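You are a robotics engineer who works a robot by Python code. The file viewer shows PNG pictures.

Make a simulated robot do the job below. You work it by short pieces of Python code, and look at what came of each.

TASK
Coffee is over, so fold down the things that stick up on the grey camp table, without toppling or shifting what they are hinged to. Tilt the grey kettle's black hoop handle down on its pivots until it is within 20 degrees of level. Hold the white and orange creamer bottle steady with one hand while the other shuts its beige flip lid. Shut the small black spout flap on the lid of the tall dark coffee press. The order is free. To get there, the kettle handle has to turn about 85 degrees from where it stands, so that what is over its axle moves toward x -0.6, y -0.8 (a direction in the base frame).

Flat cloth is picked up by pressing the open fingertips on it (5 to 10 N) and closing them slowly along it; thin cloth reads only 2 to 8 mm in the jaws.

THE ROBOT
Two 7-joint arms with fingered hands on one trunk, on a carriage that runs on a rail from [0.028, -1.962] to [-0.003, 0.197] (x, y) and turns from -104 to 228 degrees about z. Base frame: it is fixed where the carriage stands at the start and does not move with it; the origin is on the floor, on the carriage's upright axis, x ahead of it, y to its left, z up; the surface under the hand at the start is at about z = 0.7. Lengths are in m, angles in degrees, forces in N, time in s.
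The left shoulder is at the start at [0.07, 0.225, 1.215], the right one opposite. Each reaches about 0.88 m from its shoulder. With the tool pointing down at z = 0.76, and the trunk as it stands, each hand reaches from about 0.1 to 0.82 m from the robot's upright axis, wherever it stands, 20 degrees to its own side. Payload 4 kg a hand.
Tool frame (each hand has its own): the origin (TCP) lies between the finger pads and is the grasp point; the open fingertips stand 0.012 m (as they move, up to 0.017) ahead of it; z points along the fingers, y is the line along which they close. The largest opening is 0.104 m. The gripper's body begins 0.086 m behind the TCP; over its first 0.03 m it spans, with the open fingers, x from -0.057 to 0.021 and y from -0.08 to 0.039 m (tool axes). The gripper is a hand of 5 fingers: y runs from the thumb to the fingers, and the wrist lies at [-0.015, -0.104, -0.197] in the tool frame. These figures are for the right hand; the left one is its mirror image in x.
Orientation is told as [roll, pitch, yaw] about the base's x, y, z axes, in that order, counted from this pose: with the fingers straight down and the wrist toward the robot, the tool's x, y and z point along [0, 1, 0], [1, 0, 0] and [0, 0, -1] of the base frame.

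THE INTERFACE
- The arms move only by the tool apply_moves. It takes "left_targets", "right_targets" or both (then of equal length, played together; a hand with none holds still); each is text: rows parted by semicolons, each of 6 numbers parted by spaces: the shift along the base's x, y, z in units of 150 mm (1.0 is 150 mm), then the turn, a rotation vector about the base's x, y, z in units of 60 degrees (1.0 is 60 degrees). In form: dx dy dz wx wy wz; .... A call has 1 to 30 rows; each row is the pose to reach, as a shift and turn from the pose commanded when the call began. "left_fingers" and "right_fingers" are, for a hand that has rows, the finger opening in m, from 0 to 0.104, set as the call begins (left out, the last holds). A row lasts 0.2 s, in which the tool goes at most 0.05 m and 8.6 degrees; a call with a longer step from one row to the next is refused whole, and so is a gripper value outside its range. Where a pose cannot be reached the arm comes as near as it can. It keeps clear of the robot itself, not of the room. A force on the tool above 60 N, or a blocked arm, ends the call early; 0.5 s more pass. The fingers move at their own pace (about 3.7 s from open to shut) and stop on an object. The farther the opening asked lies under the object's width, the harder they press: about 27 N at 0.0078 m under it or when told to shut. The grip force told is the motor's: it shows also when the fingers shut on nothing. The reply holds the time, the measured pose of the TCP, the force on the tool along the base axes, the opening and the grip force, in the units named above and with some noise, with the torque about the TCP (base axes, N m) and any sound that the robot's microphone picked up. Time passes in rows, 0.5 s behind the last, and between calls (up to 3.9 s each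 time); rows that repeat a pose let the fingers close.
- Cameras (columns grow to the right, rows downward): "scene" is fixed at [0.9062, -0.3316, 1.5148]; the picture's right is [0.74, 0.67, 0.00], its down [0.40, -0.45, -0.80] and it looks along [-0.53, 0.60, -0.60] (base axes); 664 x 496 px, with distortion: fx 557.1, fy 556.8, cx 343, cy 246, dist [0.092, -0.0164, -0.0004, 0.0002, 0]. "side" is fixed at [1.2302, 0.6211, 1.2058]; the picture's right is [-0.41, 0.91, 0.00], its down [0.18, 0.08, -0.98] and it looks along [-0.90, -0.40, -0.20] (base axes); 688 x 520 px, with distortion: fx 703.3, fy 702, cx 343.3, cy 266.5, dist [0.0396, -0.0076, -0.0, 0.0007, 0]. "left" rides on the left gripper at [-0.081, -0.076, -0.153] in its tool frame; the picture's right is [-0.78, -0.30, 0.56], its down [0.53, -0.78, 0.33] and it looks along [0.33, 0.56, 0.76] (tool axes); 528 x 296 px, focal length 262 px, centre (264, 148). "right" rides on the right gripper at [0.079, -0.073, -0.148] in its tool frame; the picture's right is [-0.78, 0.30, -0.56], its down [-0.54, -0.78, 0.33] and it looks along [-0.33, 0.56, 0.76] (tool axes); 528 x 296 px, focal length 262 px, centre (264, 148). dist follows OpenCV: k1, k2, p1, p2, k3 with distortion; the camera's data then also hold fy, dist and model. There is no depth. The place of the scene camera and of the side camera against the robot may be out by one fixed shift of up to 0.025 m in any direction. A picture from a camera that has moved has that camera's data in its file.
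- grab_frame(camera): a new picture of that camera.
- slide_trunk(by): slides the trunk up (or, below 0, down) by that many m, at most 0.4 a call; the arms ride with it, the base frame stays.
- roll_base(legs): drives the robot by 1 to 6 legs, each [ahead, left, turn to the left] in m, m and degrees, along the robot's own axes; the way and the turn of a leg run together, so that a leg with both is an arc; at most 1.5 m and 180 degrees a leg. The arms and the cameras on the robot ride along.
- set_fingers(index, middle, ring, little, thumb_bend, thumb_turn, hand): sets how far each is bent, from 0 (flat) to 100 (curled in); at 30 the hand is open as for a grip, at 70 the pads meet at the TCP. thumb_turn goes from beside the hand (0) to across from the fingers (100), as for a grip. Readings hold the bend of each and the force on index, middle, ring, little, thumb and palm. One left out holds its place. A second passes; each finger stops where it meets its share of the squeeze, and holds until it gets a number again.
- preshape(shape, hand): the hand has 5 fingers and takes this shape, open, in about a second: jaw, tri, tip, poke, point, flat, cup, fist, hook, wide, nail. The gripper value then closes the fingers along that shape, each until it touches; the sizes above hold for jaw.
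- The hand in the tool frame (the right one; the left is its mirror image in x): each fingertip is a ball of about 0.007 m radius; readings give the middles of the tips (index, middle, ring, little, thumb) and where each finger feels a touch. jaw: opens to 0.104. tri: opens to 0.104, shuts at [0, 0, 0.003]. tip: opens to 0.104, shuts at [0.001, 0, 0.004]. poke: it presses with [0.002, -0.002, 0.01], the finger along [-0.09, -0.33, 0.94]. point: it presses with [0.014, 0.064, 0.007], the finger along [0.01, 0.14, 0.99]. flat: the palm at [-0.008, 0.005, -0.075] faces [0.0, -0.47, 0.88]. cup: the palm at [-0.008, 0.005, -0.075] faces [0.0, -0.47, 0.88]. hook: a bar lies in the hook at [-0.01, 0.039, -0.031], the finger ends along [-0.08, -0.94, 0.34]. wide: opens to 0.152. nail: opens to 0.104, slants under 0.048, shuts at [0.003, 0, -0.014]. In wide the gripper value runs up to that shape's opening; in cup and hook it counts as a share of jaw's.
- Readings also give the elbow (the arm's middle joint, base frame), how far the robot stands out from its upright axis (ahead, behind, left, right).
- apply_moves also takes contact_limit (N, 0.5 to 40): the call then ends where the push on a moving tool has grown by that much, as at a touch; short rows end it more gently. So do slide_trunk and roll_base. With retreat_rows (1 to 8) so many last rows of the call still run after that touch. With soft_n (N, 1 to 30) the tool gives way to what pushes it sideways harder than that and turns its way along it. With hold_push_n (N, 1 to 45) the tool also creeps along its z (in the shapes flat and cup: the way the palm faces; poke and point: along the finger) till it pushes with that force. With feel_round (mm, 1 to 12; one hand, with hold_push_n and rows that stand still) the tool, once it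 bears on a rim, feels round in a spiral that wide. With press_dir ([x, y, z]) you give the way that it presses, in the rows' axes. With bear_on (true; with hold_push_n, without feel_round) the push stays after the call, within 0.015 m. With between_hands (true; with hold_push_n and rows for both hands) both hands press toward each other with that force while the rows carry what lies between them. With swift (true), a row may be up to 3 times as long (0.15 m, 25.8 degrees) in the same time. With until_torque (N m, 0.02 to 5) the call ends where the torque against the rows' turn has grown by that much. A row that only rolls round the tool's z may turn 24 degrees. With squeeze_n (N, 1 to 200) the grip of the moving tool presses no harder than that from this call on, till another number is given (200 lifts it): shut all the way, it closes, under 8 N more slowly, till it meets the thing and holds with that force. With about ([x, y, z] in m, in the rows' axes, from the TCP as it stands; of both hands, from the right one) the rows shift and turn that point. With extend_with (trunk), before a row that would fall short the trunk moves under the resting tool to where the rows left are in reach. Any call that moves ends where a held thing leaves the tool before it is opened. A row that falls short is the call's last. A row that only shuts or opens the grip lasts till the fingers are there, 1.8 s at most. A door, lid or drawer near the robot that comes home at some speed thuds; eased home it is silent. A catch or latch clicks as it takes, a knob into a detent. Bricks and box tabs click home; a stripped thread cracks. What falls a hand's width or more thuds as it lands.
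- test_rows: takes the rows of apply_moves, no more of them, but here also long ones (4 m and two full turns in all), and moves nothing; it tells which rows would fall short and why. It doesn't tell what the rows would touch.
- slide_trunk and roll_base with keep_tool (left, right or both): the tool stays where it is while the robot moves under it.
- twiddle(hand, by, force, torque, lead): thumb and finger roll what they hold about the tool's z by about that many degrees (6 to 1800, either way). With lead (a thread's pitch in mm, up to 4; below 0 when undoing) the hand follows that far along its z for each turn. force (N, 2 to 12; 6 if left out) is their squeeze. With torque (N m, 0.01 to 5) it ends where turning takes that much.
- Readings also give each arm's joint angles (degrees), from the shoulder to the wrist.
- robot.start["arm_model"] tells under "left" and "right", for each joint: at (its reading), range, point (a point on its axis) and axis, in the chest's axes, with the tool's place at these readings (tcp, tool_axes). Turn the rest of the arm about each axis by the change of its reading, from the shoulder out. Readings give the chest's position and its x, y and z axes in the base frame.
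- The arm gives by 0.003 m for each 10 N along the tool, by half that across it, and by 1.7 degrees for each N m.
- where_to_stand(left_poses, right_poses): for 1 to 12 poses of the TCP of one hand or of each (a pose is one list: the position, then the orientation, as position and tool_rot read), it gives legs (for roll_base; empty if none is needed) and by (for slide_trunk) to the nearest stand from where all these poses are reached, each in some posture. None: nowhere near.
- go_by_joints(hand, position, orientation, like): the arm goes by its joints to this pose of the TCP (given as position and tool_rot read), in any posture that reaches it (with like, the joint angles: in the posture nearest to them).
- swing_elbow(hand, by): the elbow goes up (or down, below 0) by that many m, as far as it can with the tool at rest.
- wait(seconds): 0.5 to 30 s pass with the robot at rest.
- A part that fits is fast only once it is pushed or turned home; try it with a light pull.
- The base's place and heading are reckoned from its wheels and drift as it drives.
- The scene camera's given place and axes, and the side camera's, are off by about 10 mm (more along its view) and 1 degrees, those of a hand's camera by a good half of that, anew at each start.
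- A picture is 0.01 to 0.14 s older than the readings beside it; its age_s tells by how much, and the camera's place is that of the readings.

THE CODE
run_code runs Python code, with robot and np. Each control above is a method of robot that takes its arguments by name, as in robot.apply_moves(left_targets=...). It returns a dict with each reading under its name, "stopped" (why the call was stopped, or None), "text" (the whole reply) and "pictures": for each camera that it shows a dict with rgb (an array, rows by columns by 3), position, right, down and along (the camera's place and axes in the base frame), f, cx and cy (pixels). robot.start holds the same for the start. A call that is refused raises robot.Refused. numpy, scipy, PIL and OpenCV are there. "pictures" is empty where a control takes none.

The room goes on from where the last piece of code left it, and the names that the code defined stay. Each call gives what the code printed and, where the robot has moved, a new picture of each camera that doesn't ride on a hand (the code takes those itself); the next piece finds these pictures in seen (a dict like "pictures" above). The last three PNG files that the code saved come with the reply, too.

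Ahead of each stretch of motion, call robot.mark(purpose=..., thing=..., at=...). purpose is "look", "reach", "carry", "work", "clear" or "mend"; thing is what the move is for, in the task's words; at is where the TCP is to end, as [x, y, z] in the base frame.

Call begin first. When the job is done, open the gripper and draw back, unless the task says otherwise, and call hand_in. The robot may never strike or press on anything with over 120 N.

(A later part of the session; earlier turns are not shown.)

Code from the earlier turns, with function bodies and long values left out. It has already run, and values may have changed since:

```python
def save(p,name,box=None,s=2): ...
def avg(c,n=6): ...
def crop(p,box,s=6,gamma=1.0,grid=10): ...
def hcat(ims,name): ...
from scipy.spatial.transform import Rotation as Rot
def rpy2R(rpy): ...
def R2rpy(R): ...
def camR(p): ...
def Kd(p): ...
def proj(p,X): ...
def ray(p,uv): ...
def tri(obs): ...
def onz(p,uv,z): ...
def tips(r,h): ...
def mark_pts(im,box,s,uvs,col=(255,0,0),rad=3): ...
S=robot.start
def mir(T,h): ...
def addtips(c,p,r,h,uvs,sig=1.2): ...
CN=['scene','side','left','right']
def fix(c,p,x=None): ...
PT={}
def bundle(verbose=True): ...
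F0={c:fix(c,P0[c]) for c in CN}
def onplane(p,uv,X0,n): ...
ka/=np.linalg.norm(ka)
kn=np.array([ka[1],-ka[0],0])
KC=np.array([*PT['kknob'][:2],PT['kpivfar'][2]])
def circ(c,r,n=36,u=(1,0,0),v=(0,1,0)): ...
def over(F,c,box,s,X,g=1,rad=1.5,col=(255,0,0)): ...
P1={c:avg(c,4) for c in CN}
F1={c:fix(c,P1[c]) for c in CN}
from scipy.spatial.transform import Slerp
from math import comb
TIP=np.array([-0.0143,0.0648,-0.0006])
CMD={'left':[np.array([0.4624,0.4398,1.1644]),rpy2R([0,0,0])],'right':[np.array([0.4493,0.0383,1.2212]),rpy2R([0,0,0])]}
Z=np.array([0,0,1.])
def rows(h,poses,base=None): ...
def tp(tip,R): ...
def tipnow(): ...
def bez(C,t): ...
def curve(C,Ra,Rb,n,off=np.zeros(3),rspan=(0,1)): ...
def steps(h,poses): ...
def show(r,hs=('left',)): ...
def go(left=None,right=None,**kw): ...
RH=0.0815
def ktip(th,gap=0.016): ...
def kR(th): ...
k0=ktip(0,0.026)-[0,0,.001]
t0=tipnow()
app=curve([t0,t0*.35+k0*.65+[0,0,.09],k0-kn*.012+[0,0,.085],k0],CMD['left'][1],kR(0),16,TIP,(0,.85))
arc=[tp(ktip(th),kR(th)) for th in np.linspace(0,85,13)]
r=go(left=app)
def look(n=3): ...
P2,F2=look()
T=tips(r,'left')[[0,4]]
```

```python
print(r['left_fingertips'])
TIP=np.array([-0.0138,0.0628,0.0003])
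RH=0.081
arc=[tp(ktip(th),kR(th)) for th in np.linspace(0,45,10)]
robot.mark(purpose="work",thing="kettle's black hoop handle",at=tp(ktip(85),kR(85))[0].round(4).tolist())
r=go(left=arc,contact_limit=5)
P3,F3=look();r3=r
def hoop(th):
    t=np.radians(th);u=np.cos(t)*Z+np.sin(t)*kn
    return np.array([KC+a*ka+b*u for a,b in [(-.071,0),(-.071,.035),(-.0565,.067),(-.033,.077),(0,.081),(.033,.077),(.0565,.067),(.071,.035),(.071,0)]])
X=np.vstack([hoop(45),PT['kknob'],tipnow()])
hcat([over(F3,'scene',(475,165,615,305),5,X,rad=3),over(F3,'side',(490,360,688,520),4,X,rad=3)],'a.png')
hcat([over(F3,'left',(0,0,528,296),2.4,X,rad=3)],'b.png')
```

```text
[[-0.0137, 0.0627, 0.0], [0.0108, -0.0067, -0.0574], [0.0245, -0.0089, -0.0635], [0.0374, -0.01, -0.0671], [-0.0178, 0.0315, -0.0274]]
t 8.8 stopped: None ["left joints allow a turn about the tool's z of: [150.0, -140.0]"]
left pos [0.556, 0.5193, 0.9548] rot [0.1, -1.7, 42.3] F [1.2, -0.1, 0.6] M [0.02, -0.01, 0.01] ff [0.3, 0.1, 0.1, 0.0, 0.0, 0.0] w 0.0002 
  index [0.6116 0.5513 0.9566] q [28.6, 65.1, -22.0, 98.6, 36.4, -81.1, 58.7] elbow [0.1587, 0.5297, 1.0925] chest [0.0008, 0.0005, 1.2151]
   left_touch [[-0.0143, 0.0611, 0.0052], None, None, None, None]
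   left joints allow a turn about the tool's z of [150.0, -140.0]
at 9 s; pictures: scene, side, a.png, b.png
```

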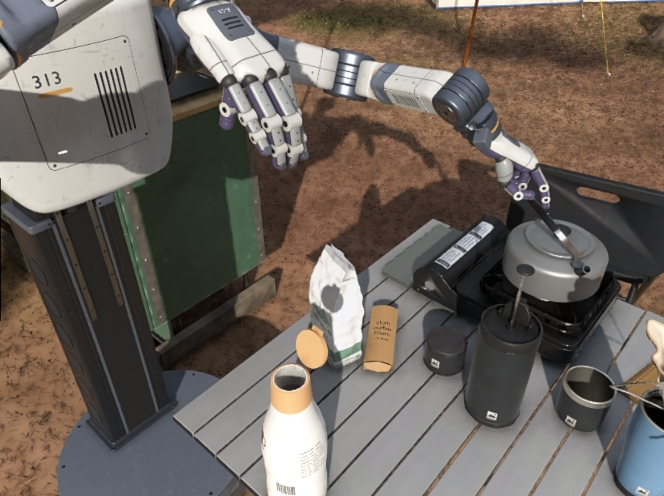

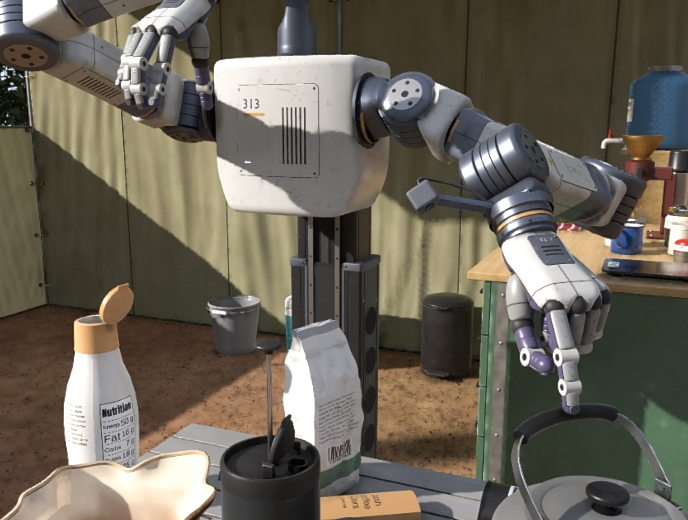

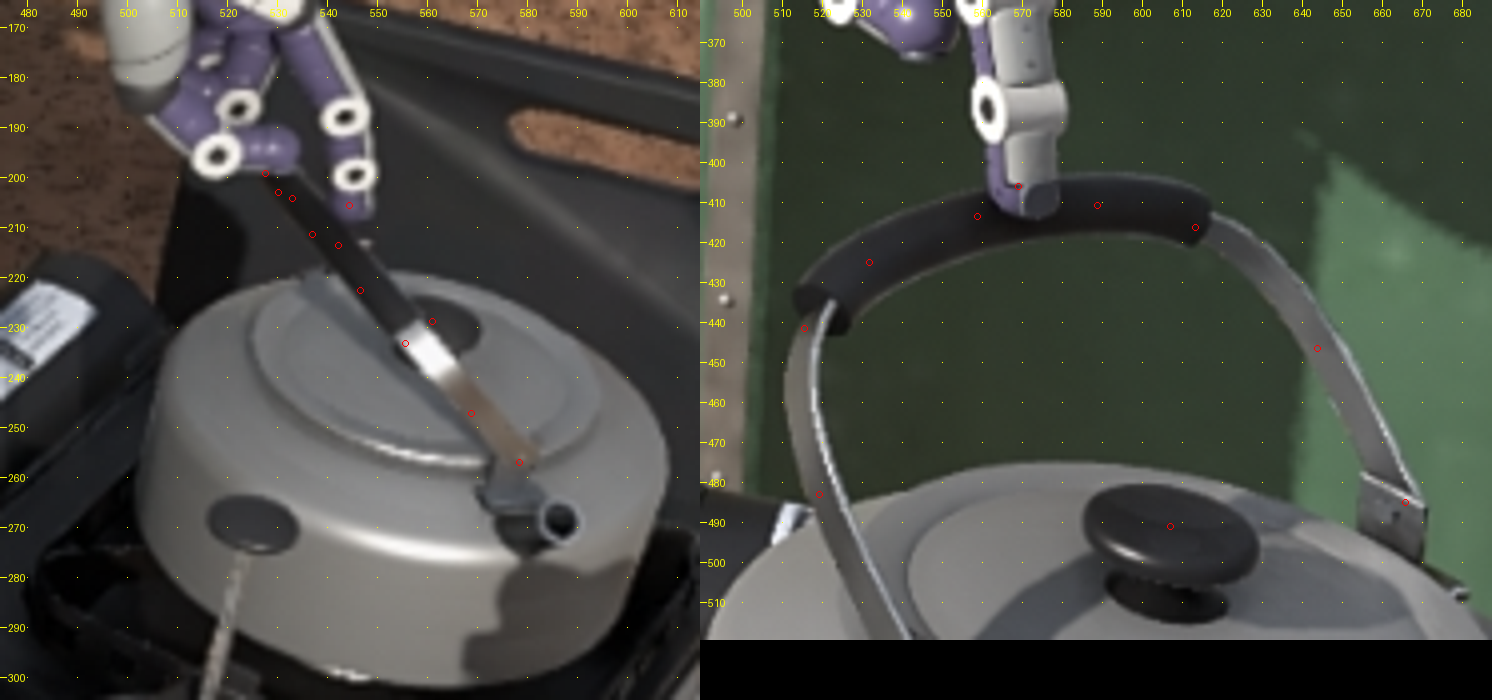

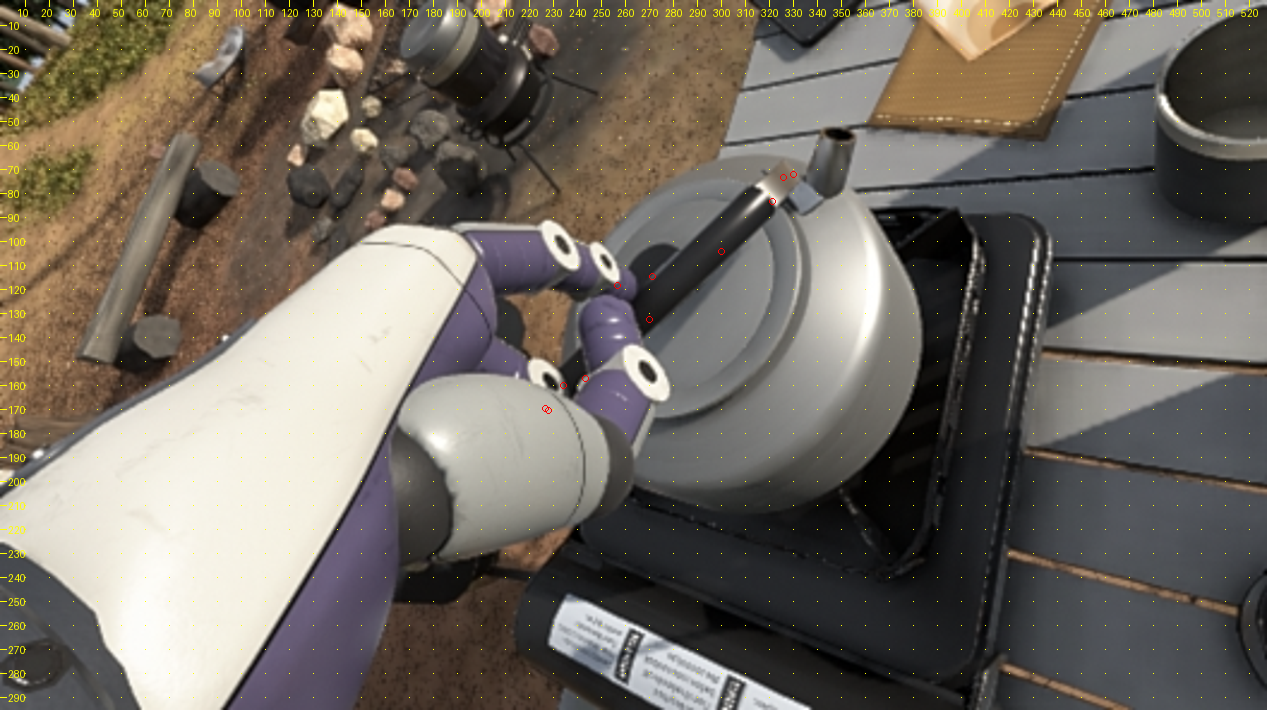

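```python
arc=[tp(ktip(th),kR(th)) for th in np.linspace(45,87,10)[1:]]
r=go(left=arc,contact_limit=3)
P4,F4=look();r4=r
X=np.vstack([hoop(85),PT['kknob'],tipnow()])
hcat([over(F4,'scene',(475,165,615,305),5,X,rad=3),over(F4,'side',(470,380,688,520),3.5,X,rad=3)],'a.png')
hcat([over(F4,'left',(0,0,528,296),2.4,X,rad=3)],'b.png')
```

```text
t 11.9 stopped: None ["left joints allow a turn about the tool's z of: [220.0, -60.0]"]
left pos [0.5364, 0.4931, 0.8969] rot [0.1, -9.7, 42.0] F [0.5, 0.5, -0.1] M [0.0, 0.01, -0.02] ff [0.2, 0.0, 0.0, 0.0, 0.0, 0.1] w 0.0002 
  index [0.5915 0.5243 0.9074] q [15.4, 65.2, -23.4, 106.9, 21.1, -74.2, 73.1] elbow [0.1256, 0.5305, 1.0753] chest [0.001, 0.0006, 1.2151]
   left joints allow a turn about the tool's z of [220.0, -60.0]
at 12 s; pictures: scene, side, a.png, b.png
```

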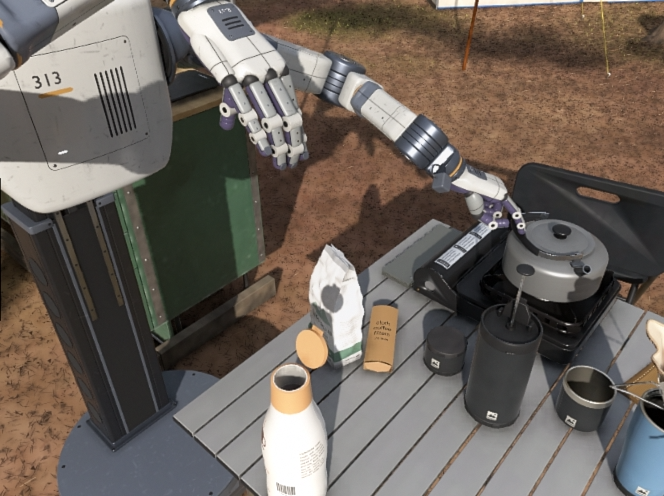

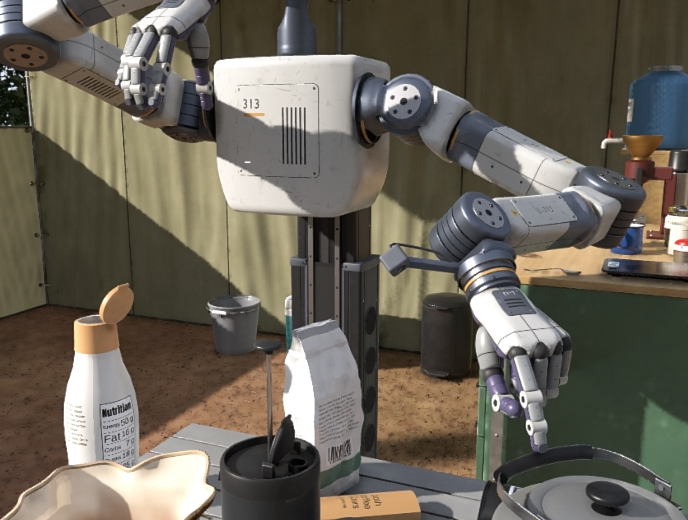

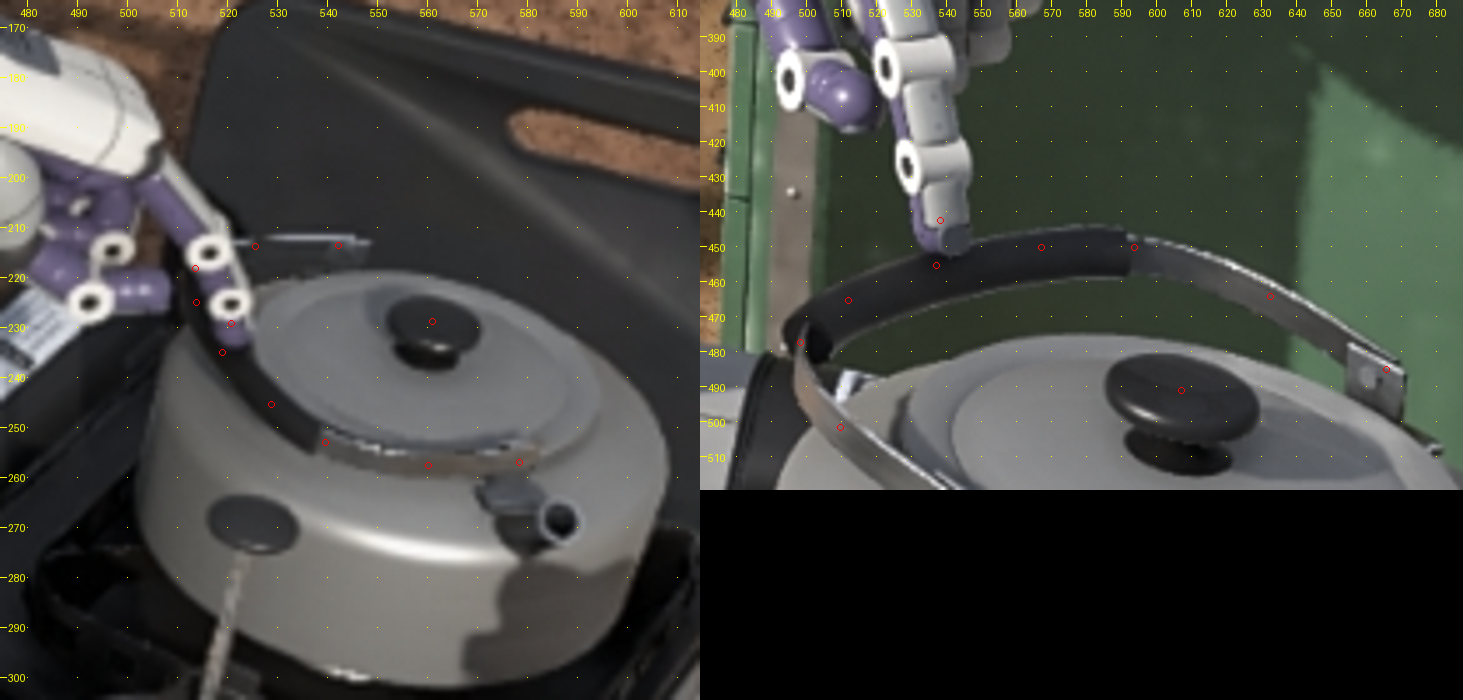

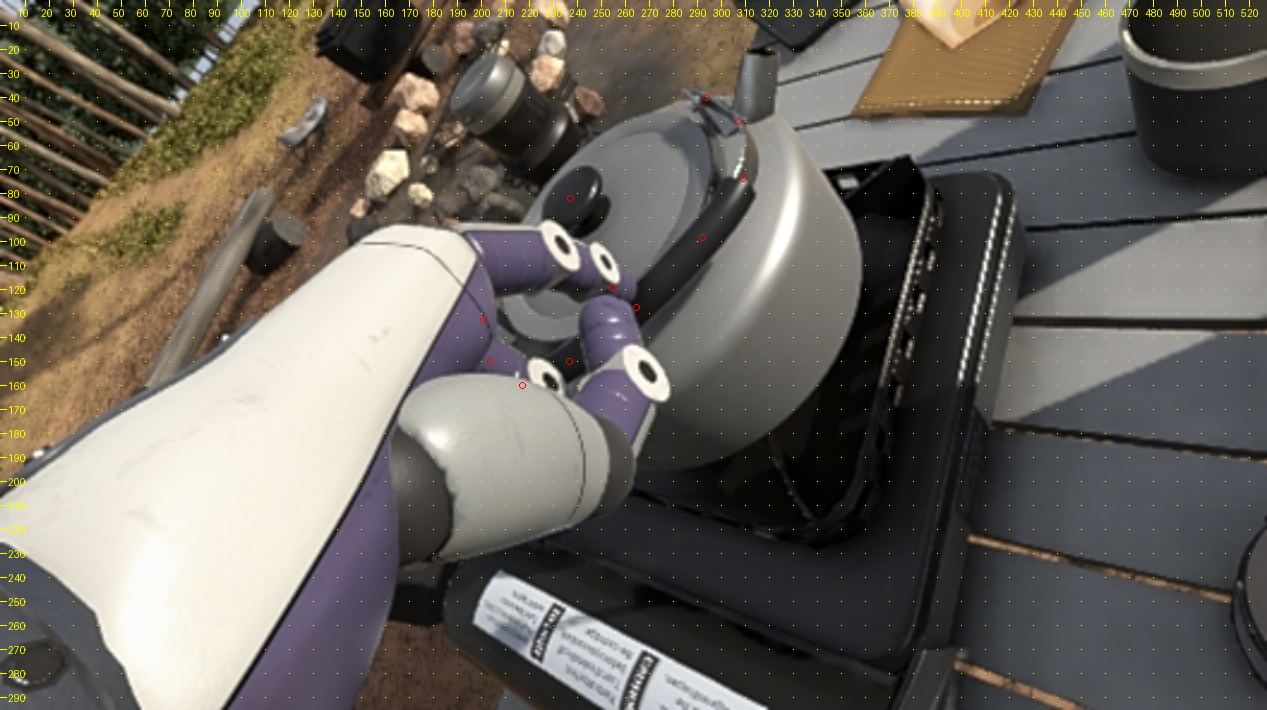

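```python
Ps=avg('side',10);Pc=avg('scene',10);Fs={'side':fix('side',Ps),'scene':fix('scene',Pc),'left':F0['left'],'right':F0['right']}
H=np.array([.6908,.3090,.8965]);fyaw=np.radians(-1.5)
fa=np.array([np.cos(fyaw),np.sin(fyaw),0]);fd=np.cross(Z,fa)
def fl(th,a,l,n):
    t=np.radians(th);u=np.cos(t)*fd+np.sin(t)*Z;w=-np.sin(t)*fd+np.cos(t)*Z
    return H+a*fa+l*u+n*w
th=78
u=fl(th,0,1,0)-H;w=fl(th,0,0,1)-H
print('tip',[(PT['flaptip']-H)@v for v in (fa,u,w)])
for c,uvs in (('scene',[(502,313),(505,306),(509.5,300),(525,305.5),(529,315),(528,324),(516,296.5),(526,299.5)]),('side',[(269,458),(271,446),(274.5,437),(279,429),(281.5,422),(289,414.5)])):
    for uv in uvs:
        d=onplane(Fs[c],uv,H+.003*w,w)-H;print(c,uv,round(d@fa,4),round(d@u,4))
OUT=[(-.02,0),(-.018,.017),(-.011,.032),(-.007,.038),(.007,.038),(.011,.032),(.018,.017),(.02,0)]
def flap(th,n=.003):return np.array([fl(th,a,l,n) for a,l in OUT])
X=flap(th)
hcat([over(Fs,'scene',(485,285,545,345),11,X,.55,3),over(Fs,'side',(250,405,320,485),10,X,.55,3)],'a.png')
hcat([over(Fs,'left',(342,48,392,98),13,X,.55,3),over(Fs,'right',(65,22,115,72),13,X,.55,3)],'b.png')
```

```text
tip [np.float64(0.0002310420173053202), np.float64(0.039067864886371026), np.float64(0.0020159483710622725)]
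scene (502, 313) -0.0191 0.0013
scene (505, 306) -0.0182 0.015
scene (509.5, 300) -0.0148 0.0281
scene (525, 305.5) 0.0095 0.032
scene (529, 315) 0.0197 0.0206
scene (528, 324) 0.0229 0.0058
scene (516, 296.5) -0.0073 0.0387
scene (526, 299.5) 0.0079 0.0419
side (269, 458) 0.0175 0.005
side (271, 446) 0.0179 0.0175
side (274.5, 437) 0.0142 0.0249
side (279, 429) 0.008 0.0302
side (281.5, 422) 0.0055 0.0363
side (289, 414.5) -0.0074 0.0384
at 12 s; pictures: a.png, b.png
```

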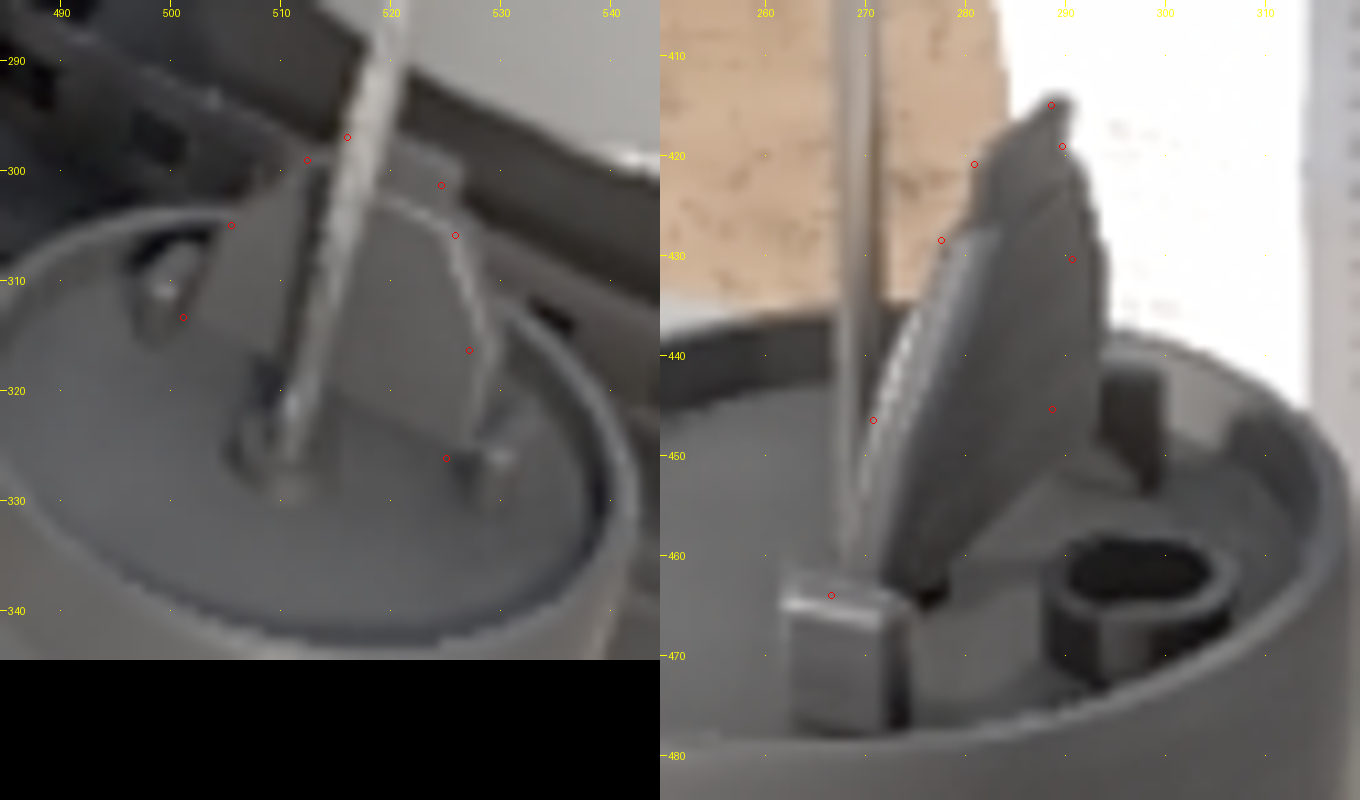

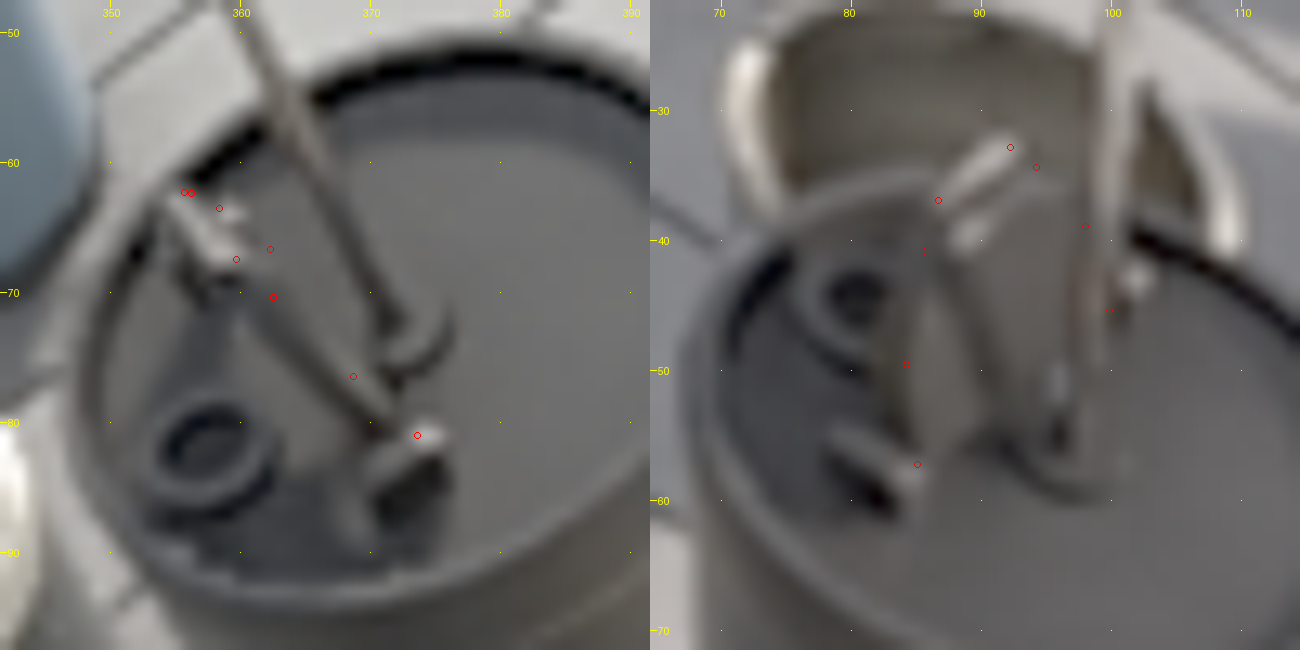

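```python
fR=rpy2R([0,-15,4])
t0=tipnow();f0=np.array([0.6715,0.2975,0.925])
app=curve([t0,t0+[-.005,-.01,.085],[0.585,0.38,0.985],[0.615,0.293,0.955],f0],CMD['left'][1],fR,17,TIP,(.08,.8))
print(steps('left',app))
for p,R in app: print(p+R@TIP, p+R@np.array([-.081,-.076,-.153]))
def ftip(th):
    s=np.clip((72-th)/45,0,1)
    return fl(th,-.0105*(1-s),.025-.002*np.clip((45-th)/45,0,1),.0098)
farc=[tp(ftip(th),fR) for th in np.linspace(78,-6,13)]
t=robot.test_rows(left_targets=rows('left',app+farc))['text'];print(t)
if t.startswith('every row'):
    robot.mark(purpose="reach",thing="small black spout flap of the coffee press",at=app[-1][0].round(4).tolist())
    r=go(left=app)
    P5,F5=look(5);r5=r
    X=np.vstack([flap(78),PT['knob'],tipnow()])
    hcat([over(F5,'scene',(460,245,560,355),6,X,.6,3),over(F5,'side',(215,330,335,490),5,X,.6,3)],'a.png')
    hcat([over(F5,'left',(190,0,390,200),4.5,X,.6,3)],'b.png')
```

```text
(np.float64(0.019641777514941214), np.float64(4.300169951221928))
[0.591  0.5217 0.9138] [0.5146 0.3625 1.0407]
[0.5904 0.5186 0.9241] [0.514  0.3593 1.051 ]
[0.5897 0.5116 0.9366] [0.5091 0.3541 1.063 ]
[0.5892 0.4996 0.9491] [0.4995 0.3463 1.0745]
[0.5892 0.4826 0.9593] [0.4894 0.3347 1.0836]
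[0.59   0.4621 0.9665] [0.4796 0.3207 1.0893]
[0.5919 0.4393 0.9704] [0.4706 0.3057 1.0918]
[0.595  0.4156 0.9716] [0.4631 0.2908 1.0913]
[0.5994 0.3917 0.9704] [0.4575 0.2767 1.0884]
[0.6053 0.3687 0.9671] [0.4542 0.264  1.0833]
[0.6128 0.3474 0.962 ] [0.4537 0.2533 1.0765]
[0.6221 0.3288 0.9555] [0.4561 0.2452 1.0684]
[0.633  0.314  0.9481] [0.4643 0.2348 1.0602]
[0.6449 0.304  0.9404] [0.4762 0.2248 1.0525]
[0.6564 0.2989 0.9334] [0.4877 0.2197 1.0456]
[0.6656 0.2974 0.9282] [0.497  0.2182 1.0403]
[0.6715 0.2975 0.925 ] [0.5029 0.2183 1.0372]
every row is in reach
left fingertips at the last pose, as now bent (base frame): [[0.692, 0.333, 0.904], [0.608, 0.351, 0.941], [0.603, 0.365, 0.946], [0.601, 0.377, 0.95], [0.654, 0.326, 0.922]]
t 15.8 stopped: None ["left joints allow a turn about the tool's z of: [210.0, -210.0]"]
left pos [0.6109, 0.3068, 0.9097] rot [-0.1, -14.9, 4.0] F [0.2, 0.5, 0.5] M [0.0, 0.0, 0.03] ff [0.1, 0.0, 0.1, 0.0, 0.1, 0.0] w 0.0002 
  index [0.6723 0.2974 0.9258] q [28.9, 51.0, -34.6, 107.5, 22.9, -60.8, 46.0] elbow [0.1922, 0.4812, 1.0274] chest [-0.0003, 0.0002, 1.2139]
   left joints allow a turn about the tool's z of [210.0, -210.0]
at 16 s; pictures: scene, side, a.png, b.png
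```

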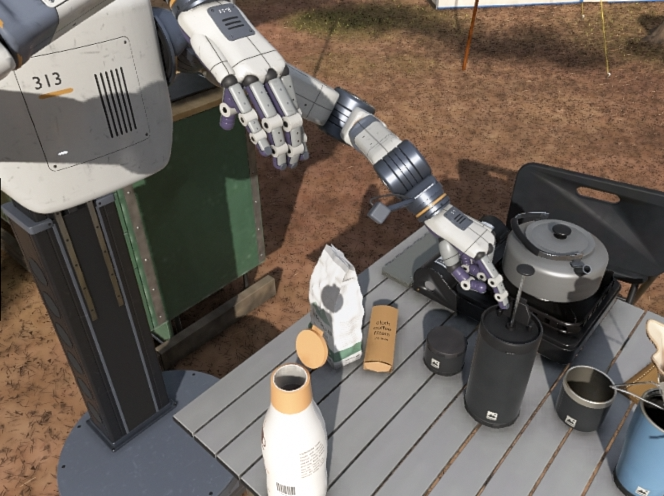

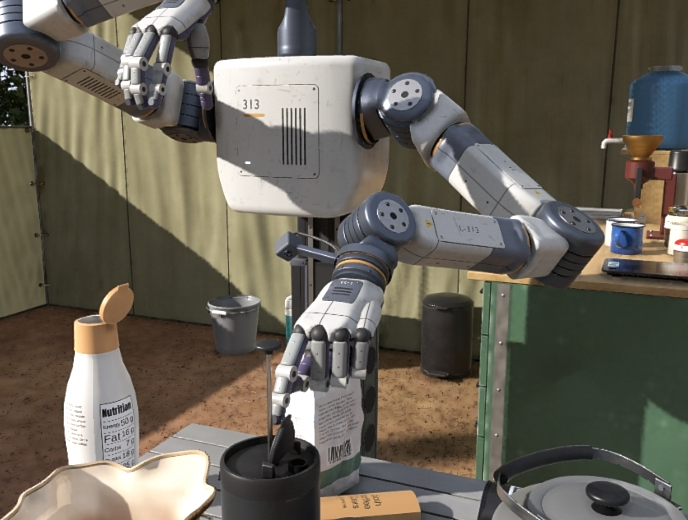

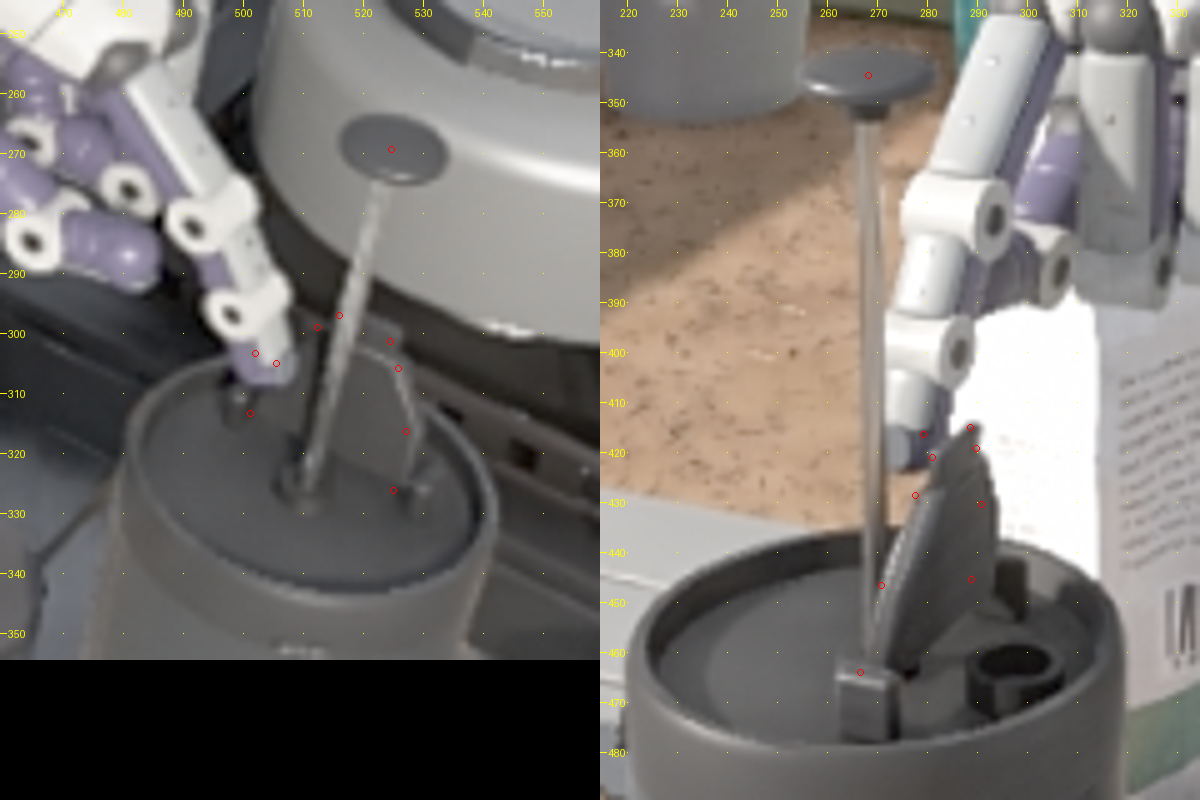

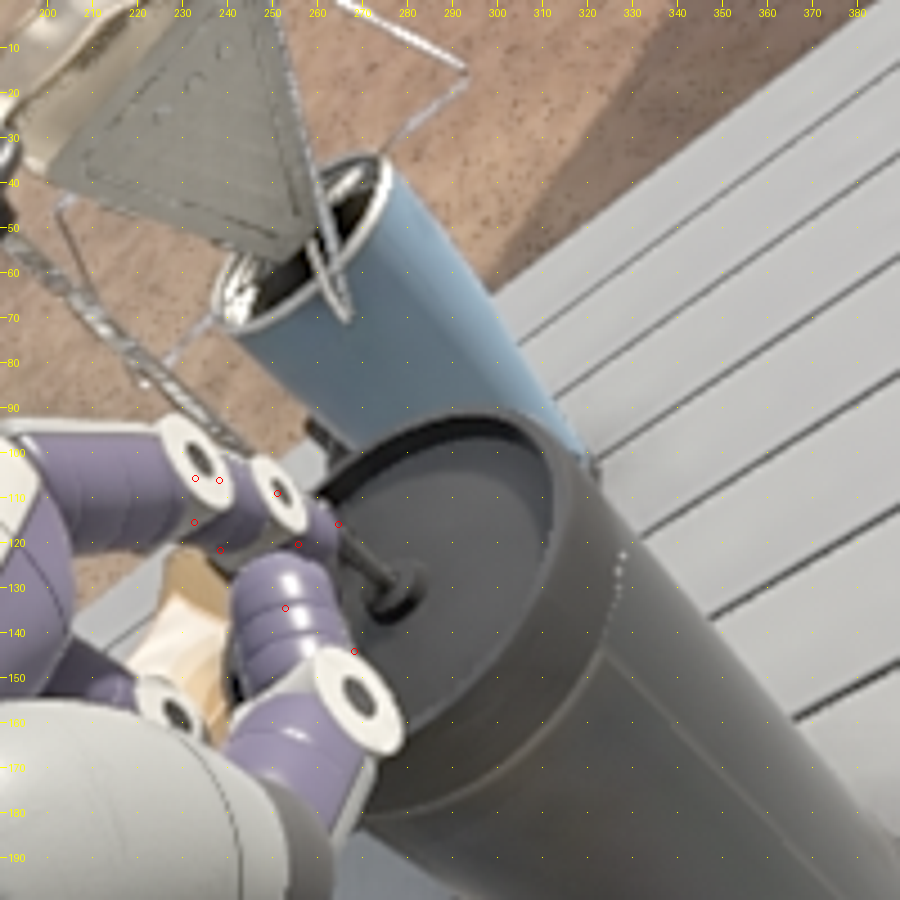

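```python
print(tri([(F5['scene'],(503.5,303.5)),(F5['side'],(278,416.3))]))
OFF=np.array([-.0012,0,0])
farc=[tp(ftip(th)+OFF,fR) for th in np.linspace(78,30,7)]
robot.mark(purpose="work",thing="small black spout flap of the coffee press",at=tp(ftip(0)+OFF,fR)[0].round(4).tolist())
r=go(left=farc,contact_limit=3)
P6,F6=look(5);r6=r
X=np.vstack([flap(30),PT['knob'],tipnow()])
hcat([over(F6,'scene',(460,245,560,355),6,X,.6,3),over(F6,'side',(215,330,335,490),5,X,.6,3)],'a.png')
hcat([over(F6,'left',(190,0,390,200),4.5,X,.6,3)],'b.png')
```

```text
(array([0.6738, 0.2974, 0.9261]), [array([0., 0.]), array([ 0., -0.])])
t 17.8 stopped: None ["left joints allow a turn about the tool's z of: [190.0, -200.0]"]
left pos [0.628, 0.3346, 0.9016] rot [-0.1, -15.0, 4.0] F [-0.6, -0.8, 0.2] M [0.03, -0.02, -0.01] ff [0.3, 0.0, 0.0, 0.0, 0.0, 0.0] w 0.0002 
  index [0.6894 0.3252 0.9179] q [29.5, 51.9, -34.1, 102.1, 25.9, -56.0, 42.6] elbow [0.1925, 0.4878, 1.0333] chest [-0.0005, 0.0001, 1.2139]
   left_touch [[-0.0108, 0.0609, 0.0056], None, None, None, None]
   left joints allow a turn about the tool's z of [190.0, -200.0]
at 18 s; pictures: scene, side, a.png, b.png
```

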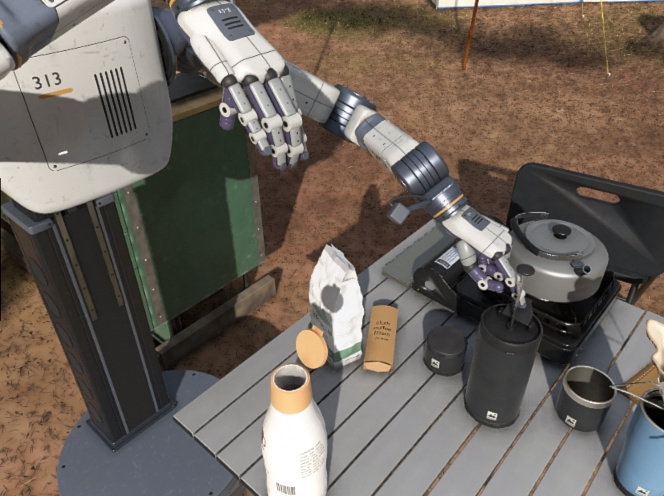

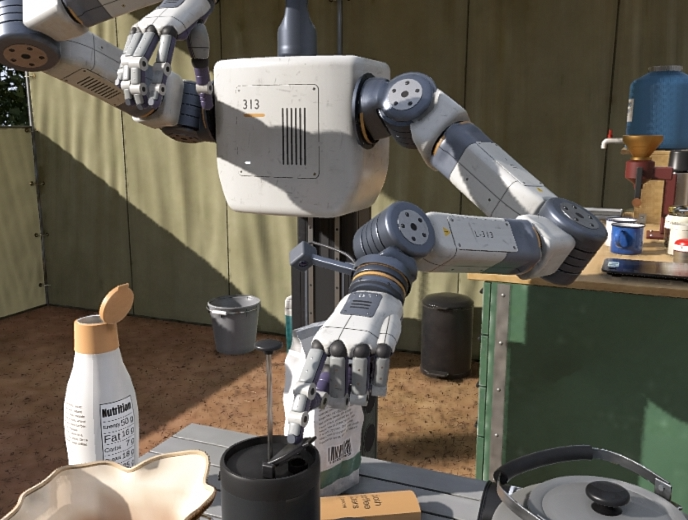

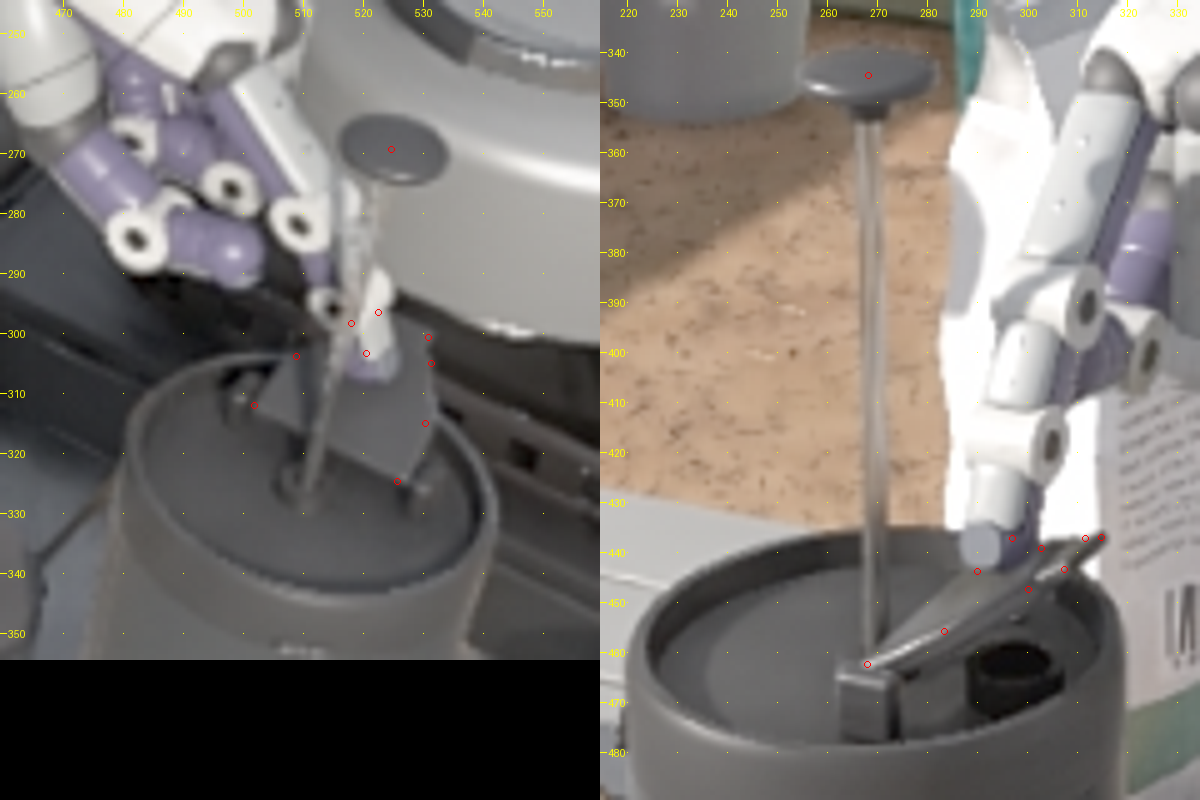

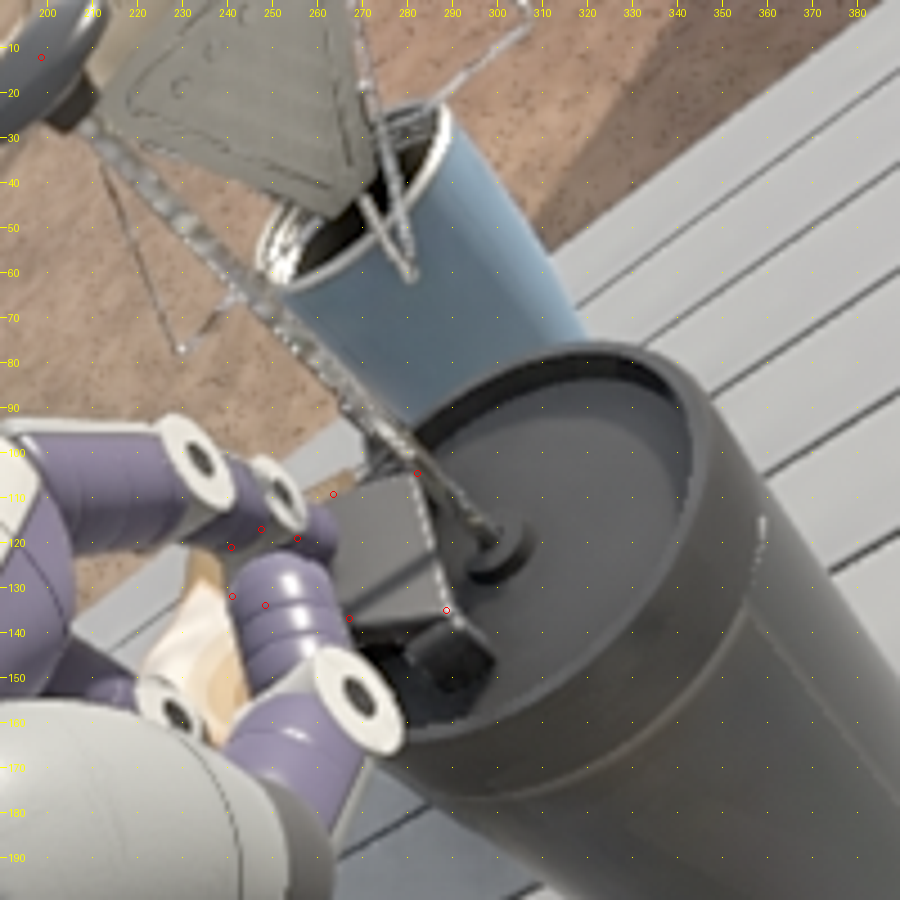

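```python
farc=[tp(ftip(th)+OFF,fR) for th in (22,14,8,3,0)]+[tp(ftip(0)+OFF-[0,0,d],fR) for d in (.001,.002,.003,.004)]
r=go(left=farc,contact_limit=5)
P7,F7=look(5);r7=r
X=np.vstack([flap(0),PT['knob'],tipnow()])
hcat([over(F7,'scene',(460,245,560,355),6,X,.6,3),over(F7,'side',(215,330,335,490),5,X,.6,3)],'a.png')
hcat([over(F7,'left',(190,0,390,200),4.5,X,.6,3)],'b.png')
```

```text
t 20.1 stopped: None ["left joints allow a turn about the tool's z of: [190.0, -200.0]", 'heard: thud']
left pos [0.6279, 0.3407, 0.8893] rot [-0.1, -15.6, 4.1] F [-1.7, -0.3, 4.9] M [-0.08, -0.33, -0.04] ff [4.8, 0.1, 0.1, 0.0, 0.1, 0.0] w 0.0002 
  index [0.6903 0.3307 0.9072] q [28.1, 51.9, -33.9, 100.4, 25.0, -52.9, 42.5] elbow [0.1866, 0.4879, 1.0305] chest [-0.0014, -0.001, 1.2143]
   left_touch [[-0.0139, 0.0635, 0.0032], None, None, None, None]
   left joints allow a turn about the tool's z of [190.0, -200.0]
at 20 s; pictures: scene, side, a.png, b.png
```

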